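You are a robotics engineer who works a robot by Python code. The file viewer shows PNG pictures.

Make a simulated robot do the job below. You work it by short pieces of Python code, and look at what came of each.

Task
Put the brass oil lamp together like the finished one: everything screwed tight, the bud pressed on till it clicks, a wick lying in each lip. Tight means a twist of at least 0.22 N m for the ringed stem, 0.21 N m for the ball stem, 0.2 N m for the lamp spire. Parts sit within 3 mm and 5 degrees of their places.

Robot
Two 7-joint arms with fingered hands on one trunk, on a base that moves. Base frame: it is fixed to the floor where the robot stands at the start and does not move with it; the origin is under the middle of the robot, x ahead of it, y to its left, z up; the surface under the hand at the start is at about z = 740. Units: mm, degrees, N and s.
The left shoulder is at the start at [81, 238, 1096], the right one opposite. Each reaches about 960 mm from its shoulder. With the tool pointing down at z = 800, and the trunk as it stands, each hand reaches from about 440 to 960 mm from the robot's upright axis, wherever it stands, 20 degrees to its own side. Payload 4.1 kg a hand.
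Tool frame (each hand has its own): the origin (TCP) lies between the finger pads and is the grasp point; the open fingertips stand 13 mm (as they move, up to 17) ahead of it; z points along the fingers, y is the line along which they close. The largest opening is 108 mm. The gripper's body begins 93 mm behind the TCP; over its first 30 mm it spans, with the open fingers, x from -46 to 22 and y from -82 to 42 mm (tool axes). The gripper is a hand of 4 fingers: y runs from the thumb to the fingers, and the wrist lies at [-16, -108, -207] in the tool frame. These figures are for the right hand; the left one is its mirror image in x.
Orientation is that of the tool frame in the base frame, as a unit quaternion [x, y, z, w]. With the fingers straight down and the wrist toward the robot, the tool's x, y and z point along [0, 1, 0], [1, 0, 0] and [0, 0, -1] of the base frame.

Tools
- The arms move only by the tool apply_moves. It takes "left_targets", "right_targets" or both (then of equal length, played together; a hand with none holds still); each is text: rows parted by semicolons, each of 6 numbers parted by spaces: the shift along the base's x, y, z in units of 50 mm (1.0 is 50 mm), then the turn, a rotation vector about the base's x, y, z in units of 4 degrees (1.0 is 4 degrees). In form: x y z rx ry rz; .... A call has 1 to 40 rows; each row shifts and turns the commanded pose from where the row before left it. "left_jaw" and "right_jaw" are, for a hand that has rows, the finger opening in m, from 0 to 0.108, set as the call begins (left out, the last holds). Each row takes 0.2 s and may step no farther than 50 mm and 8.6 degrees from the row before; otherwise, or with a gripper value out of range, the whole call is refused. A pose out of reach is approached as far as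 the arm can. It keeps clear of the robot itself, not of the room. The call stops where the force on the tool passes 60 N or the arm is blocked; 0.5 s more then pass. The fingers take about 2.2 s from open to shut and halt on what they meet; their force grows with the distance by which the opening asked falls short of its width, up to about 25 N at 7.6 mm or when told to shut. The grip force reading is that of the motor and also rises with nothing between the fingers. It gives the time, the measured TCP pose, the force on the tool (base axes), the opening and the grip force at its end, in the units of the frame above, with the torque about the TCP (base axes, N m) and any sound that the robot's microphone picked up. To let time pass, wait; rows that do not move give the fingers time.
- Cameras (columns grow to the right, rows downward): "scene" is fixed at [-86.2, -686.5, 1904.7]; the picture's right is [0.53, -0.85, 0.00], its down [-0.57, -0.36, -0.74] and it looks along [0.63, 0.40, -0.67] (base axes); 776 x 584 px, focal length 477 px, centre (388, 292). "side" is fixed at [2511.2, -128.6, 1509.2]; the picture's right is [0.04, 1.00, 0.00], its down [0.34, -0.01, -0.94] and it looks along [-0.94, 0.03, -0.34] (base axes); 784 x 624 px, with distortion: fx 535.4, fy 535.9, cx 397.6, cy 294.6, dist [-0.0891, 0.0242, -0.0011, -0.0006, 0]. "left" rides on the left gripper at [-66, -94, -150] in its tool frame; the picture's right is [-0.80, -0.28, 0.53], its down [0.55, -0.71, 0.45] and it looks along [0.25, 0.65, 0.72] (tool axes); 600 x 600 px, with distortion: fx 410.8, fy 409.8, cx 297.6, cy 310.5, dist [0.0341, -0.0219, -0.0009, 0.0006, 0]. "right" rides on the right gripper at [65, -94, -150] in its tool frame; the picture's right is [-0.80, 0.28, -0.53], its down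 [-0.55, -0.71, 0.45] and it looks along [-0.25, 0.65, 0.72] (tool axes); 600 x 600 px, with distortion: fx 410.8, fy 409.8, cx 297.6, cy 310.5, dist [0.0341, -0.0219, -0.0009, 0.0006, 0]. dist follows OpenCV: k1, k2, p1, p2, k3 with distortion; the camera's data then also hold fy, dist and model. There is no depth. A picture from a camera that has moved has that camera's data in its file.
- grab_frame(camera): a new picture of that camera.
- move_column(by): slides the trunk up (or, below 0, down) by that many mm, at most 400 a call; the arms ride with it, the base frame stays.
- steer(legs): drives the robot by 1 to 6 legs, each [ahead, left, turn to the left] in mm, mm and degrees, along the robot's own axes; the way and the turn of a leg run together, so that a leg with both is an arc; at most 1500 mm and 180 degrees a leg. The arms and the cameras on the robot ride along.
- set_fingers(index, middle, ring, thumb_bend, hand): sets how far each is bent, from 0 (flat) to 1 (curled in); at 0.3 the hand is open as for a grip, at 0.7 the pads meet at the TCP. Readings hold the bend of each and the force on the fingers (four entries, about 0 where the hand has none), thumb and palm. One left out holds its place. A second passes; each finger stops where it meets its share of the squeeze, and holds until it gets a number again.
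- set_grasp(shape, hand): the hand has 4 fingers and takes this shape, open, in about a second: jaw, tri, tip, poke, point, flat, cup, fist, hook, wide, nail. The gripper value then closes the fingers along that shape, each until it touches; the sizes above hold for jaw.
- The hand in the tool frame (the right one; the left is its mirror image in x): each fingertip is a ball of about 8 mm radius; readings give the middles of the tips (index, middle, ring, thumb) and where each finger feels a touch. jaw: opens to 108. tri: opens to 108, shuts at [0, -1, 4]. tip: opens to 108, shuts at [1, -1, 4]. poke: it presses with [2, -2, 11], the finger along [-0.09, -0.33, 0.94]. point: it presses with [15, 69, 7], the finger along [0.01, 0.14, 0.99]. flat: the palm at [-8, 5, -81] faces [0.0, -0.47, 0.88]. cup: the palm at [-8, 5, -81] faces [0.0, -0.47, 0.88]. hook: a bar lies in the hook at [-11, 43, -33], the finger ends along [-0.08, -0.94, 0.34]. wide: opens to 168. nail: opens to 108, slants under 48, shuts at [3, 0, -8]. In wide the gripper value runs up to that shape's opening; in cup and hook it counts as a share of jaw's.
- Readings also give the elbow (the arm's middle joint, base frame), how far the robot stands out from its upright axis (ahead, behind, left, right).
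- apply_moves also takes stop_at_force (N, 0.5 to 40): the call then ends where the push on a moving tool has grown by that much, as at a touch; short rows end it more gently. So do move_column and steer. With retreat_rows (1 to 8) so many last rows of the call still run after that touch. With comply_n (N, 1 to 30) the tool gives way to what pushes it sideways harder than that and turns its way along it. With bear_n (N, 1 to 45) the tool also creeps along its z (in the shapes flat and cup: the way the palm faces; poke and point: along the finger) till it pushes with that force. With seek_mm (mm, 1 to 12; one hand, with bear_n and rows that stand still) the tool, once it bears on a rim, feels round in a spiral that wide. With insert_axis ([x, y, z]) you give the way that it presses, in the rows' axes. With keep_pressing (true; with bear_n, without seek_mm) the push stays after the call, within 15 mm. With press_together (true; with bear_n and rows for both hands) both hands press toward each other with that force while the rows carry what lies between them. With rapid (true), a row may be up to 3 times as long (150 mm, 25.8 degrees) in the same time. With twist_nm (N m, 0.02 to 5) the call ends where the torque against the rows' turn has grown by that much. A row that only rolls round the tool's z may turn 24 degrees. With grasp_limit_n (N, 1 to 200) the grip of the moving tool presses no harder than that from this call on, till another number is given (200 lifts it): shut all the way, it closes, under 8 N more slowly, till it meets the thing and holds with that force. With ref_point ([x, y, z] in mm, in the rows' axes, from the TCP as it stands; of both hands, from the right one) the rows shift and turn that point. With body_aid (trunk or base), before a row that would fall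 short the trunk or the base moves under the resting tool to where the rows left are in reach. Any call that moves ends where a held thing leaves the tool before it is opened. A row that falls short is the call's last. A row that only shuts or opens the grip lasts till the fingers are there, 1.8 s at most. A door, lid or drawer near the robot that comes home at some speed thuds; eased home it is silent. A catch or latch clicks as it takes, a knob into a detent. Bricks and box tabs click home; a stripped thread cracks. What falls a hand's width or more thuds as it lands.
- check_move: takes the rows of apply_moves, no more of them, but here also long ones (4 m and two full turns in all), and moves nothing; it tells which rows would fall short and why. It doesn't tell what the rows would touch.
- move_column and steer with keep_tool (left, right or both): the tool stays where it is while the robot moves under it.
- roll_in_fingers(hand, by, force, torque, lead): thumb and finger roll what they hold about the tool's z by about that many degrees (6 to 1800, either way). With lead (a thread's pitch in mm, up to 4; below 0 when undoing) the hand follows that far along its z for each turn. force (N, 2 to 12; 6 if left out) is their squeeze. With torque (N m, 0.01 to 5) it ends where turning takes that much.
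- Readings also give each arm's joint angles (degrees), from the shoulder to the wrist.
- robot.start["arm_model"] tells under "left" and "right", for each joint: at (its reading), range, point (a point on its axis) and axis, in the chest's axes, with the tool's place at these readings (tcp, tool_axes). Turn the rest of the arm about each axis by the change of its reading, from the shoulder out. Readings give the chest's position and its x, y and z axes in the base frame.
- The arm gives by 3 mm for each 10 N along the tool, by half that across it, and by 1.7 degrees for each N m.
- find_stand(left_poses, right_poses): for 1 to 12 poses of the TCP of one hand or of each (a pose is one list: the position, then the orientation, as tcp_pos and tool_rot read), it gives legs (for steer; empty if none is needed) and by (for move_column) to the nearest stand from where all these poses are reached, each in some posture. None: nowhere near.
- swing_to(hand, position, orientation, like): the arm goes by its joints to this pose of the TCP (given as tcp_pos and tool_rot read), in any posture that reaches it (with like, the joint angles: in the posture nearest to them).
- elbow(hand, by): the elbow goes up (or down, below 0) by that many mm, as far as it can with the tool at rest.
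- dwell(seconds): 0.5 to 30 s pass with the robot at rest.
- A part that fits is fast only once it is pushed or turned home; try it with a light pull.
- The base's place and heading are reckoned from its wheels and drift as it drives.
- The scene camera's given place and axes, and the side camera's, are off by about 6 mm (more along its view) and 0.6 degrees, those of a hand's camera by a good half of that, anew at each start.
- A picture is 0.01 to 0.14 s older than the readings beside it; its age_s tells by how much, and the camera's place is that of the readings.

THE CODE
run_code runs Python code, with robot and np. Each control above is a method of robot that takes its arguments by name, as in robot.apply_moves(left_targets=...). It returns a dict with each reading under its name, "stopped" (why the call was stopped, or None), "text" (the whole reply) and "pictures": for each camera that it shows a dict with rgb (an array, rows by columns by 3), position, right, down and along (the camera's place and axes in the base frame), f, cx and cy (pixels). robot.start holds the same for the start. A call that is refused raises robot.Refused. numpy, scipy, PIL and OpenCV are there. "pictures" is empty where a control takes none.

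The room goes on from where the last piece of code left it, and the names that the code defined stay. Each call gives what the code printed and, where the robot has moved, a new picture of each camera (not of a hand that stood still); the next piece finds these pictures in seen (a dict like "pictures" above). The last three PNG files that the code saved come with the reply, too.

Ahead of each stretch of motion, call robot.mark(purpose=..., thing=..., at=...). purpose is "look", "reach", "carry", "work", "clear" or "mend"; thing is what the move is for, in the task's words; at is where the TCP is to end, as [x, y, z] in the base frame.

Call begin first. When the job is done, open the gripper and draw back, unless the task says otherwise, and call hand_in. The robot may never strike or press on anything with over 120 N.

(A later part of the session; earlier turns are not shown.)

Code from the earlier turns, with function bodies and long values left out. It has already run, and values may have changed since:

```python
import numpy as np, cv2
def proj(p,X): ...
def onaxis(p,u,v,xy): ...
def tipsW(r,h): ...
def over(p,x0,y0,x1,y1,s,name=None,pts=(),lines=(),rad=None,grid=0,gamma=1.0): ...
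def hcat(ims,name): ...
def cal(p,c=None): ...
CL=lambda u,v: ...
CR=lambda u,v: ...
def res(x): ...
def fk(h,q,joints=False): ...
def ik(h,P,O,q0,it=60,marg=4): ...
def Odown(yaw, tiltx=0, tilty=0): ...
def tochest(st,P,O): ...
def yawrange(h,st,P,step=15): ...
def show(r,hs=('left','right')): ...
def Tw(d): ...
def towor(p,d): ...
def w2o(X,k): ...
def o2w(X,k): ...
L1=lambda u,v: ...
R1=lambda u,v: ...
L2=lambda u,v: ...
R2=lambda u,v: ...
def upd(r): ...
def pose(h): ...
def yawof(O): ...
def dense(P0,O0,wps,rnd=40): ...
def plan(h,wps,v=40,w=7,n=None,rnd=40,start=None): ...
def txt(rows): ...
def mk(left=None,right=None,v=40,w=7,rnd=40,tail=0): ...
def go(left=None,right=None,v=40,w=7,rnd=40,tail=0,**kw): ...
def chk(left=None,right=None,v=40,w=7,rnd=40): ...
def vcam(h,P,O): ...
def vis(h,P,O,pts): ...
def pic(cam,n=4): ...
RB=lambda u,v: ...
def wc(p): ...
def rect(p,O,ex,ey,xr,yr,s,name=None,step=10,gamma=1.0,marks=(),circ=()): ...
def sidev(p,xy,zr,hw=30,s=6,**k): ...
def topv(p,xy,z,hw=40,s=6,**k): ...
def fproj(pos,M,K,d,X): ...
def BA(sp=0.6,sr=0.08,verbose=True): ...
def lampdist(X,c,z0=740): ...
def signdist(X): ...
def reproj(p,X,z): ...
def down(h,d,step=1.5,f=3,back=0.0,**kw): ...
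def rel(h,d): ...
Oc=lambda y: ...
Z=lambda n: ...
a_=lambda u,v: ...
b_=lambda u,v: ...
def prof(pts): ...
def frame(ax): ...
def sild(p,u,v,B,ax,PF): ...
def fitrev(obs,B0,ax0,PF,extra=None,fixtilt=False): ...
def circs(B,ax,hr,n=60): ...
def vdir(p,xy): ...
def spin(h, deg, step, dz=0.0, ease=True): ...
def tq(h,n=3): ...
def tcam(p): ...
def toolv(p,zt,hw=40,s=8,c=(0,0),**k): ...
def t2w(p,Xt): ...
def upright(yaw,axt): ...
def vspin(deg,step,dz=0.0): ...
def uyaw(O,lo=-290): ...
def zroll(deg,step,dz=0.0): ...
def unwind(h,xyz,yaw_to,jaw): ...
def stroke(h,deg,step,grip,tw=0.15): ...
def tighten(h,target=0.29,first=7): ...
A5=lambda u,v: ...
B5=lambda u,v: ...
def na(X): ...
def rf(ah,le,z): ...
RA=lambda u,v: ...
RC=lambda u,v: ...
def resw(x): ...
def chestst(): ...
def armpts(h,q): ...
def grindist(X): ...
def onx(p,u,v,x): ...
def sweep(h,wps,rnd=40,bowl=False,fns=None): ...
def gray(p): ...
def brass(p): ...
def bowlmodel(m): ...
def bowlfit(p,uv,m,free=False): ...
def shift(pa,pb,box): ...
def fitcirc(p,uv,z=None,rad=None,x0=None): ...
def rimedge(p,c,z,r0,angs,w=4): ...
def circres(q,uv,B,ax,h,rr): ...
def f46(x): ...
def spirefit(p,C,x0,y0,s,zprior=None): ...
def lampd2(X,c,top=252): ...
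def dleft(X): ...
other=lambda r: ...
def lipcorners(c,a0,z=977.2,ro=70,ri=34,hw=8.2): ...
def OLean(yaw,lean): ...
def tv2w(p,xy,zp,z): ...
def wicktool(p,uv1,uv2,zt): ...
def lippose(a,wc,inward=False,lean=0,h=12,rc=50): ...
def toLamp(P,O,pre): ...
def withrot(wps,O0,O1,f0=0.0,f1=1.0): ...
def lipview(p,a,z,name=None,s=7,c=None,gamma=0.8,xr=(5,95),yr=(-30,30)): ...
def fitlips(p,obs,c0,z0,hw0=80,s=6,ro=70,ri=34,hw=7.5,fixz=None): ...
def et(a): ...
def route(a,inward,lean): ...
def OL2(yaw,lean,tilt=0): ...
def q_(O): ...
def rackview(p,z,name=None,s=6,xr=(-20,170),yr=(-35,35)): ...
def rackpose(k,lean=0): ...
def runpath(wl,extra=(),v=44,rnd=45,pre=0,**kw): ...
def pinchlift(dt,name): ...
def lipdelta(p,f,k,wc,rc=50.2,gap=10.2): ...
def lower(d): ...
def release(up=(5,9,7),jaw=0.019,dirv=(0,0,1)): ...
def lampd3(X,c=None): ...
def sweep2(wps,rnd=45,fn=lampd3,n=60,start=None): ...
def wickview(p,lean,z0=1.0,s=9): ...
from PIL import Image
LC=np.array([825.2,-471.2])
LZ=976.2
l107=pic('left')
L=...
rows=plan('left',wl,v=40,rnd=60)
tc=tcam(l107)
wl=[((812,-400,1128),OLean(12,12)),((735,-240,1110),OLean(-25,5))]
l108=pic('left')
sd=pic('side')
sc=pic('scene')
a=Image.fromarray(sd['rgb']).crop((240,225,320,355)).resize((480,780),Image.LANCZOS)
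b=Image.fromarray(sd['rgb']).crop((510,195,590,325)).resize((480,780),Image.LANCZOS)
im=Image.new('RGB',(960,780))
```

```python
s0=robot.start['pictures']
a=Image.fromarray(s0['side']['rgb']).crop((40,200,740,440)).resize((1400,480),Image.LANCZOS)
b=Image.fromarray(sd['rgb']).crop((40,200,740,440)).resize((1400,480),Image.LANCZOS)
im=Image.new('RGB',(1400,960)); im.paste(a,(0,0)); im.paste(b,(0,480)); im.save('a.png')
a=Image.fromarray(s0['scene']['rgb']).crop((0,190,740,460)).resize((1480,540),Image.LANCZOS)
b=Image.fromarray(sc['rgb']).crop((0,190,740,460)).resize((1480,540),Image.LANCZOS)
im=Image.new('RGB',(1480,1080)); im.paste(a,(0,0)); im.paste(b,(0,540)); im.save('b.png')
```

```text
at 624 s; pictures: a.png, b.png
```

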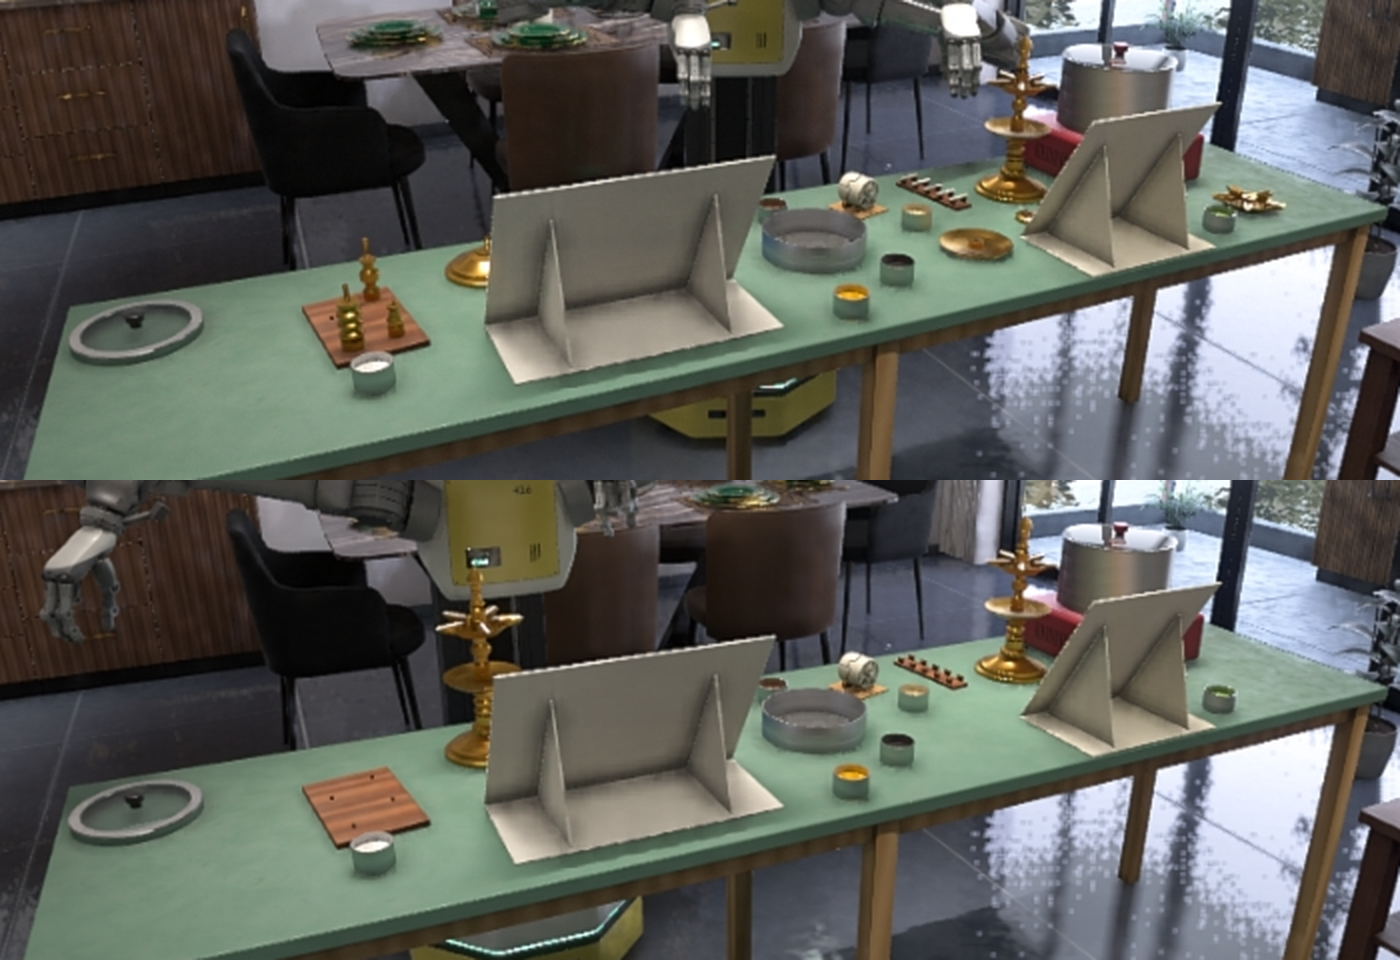

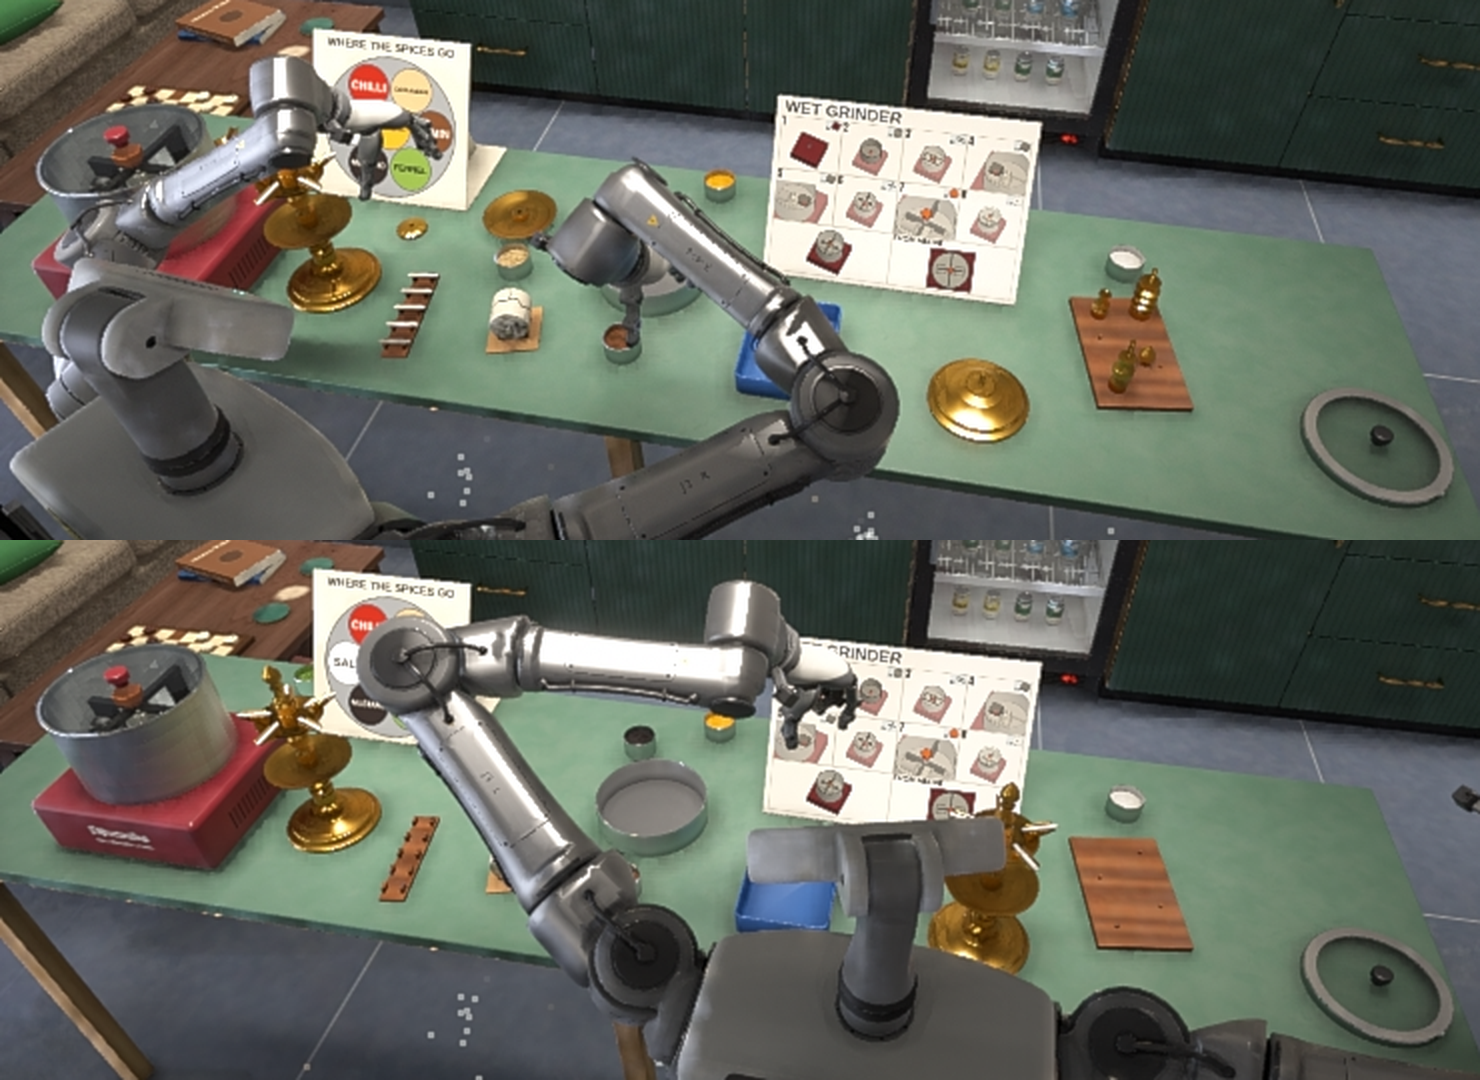

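Request:
hand_in()

```text
Handed in.
```

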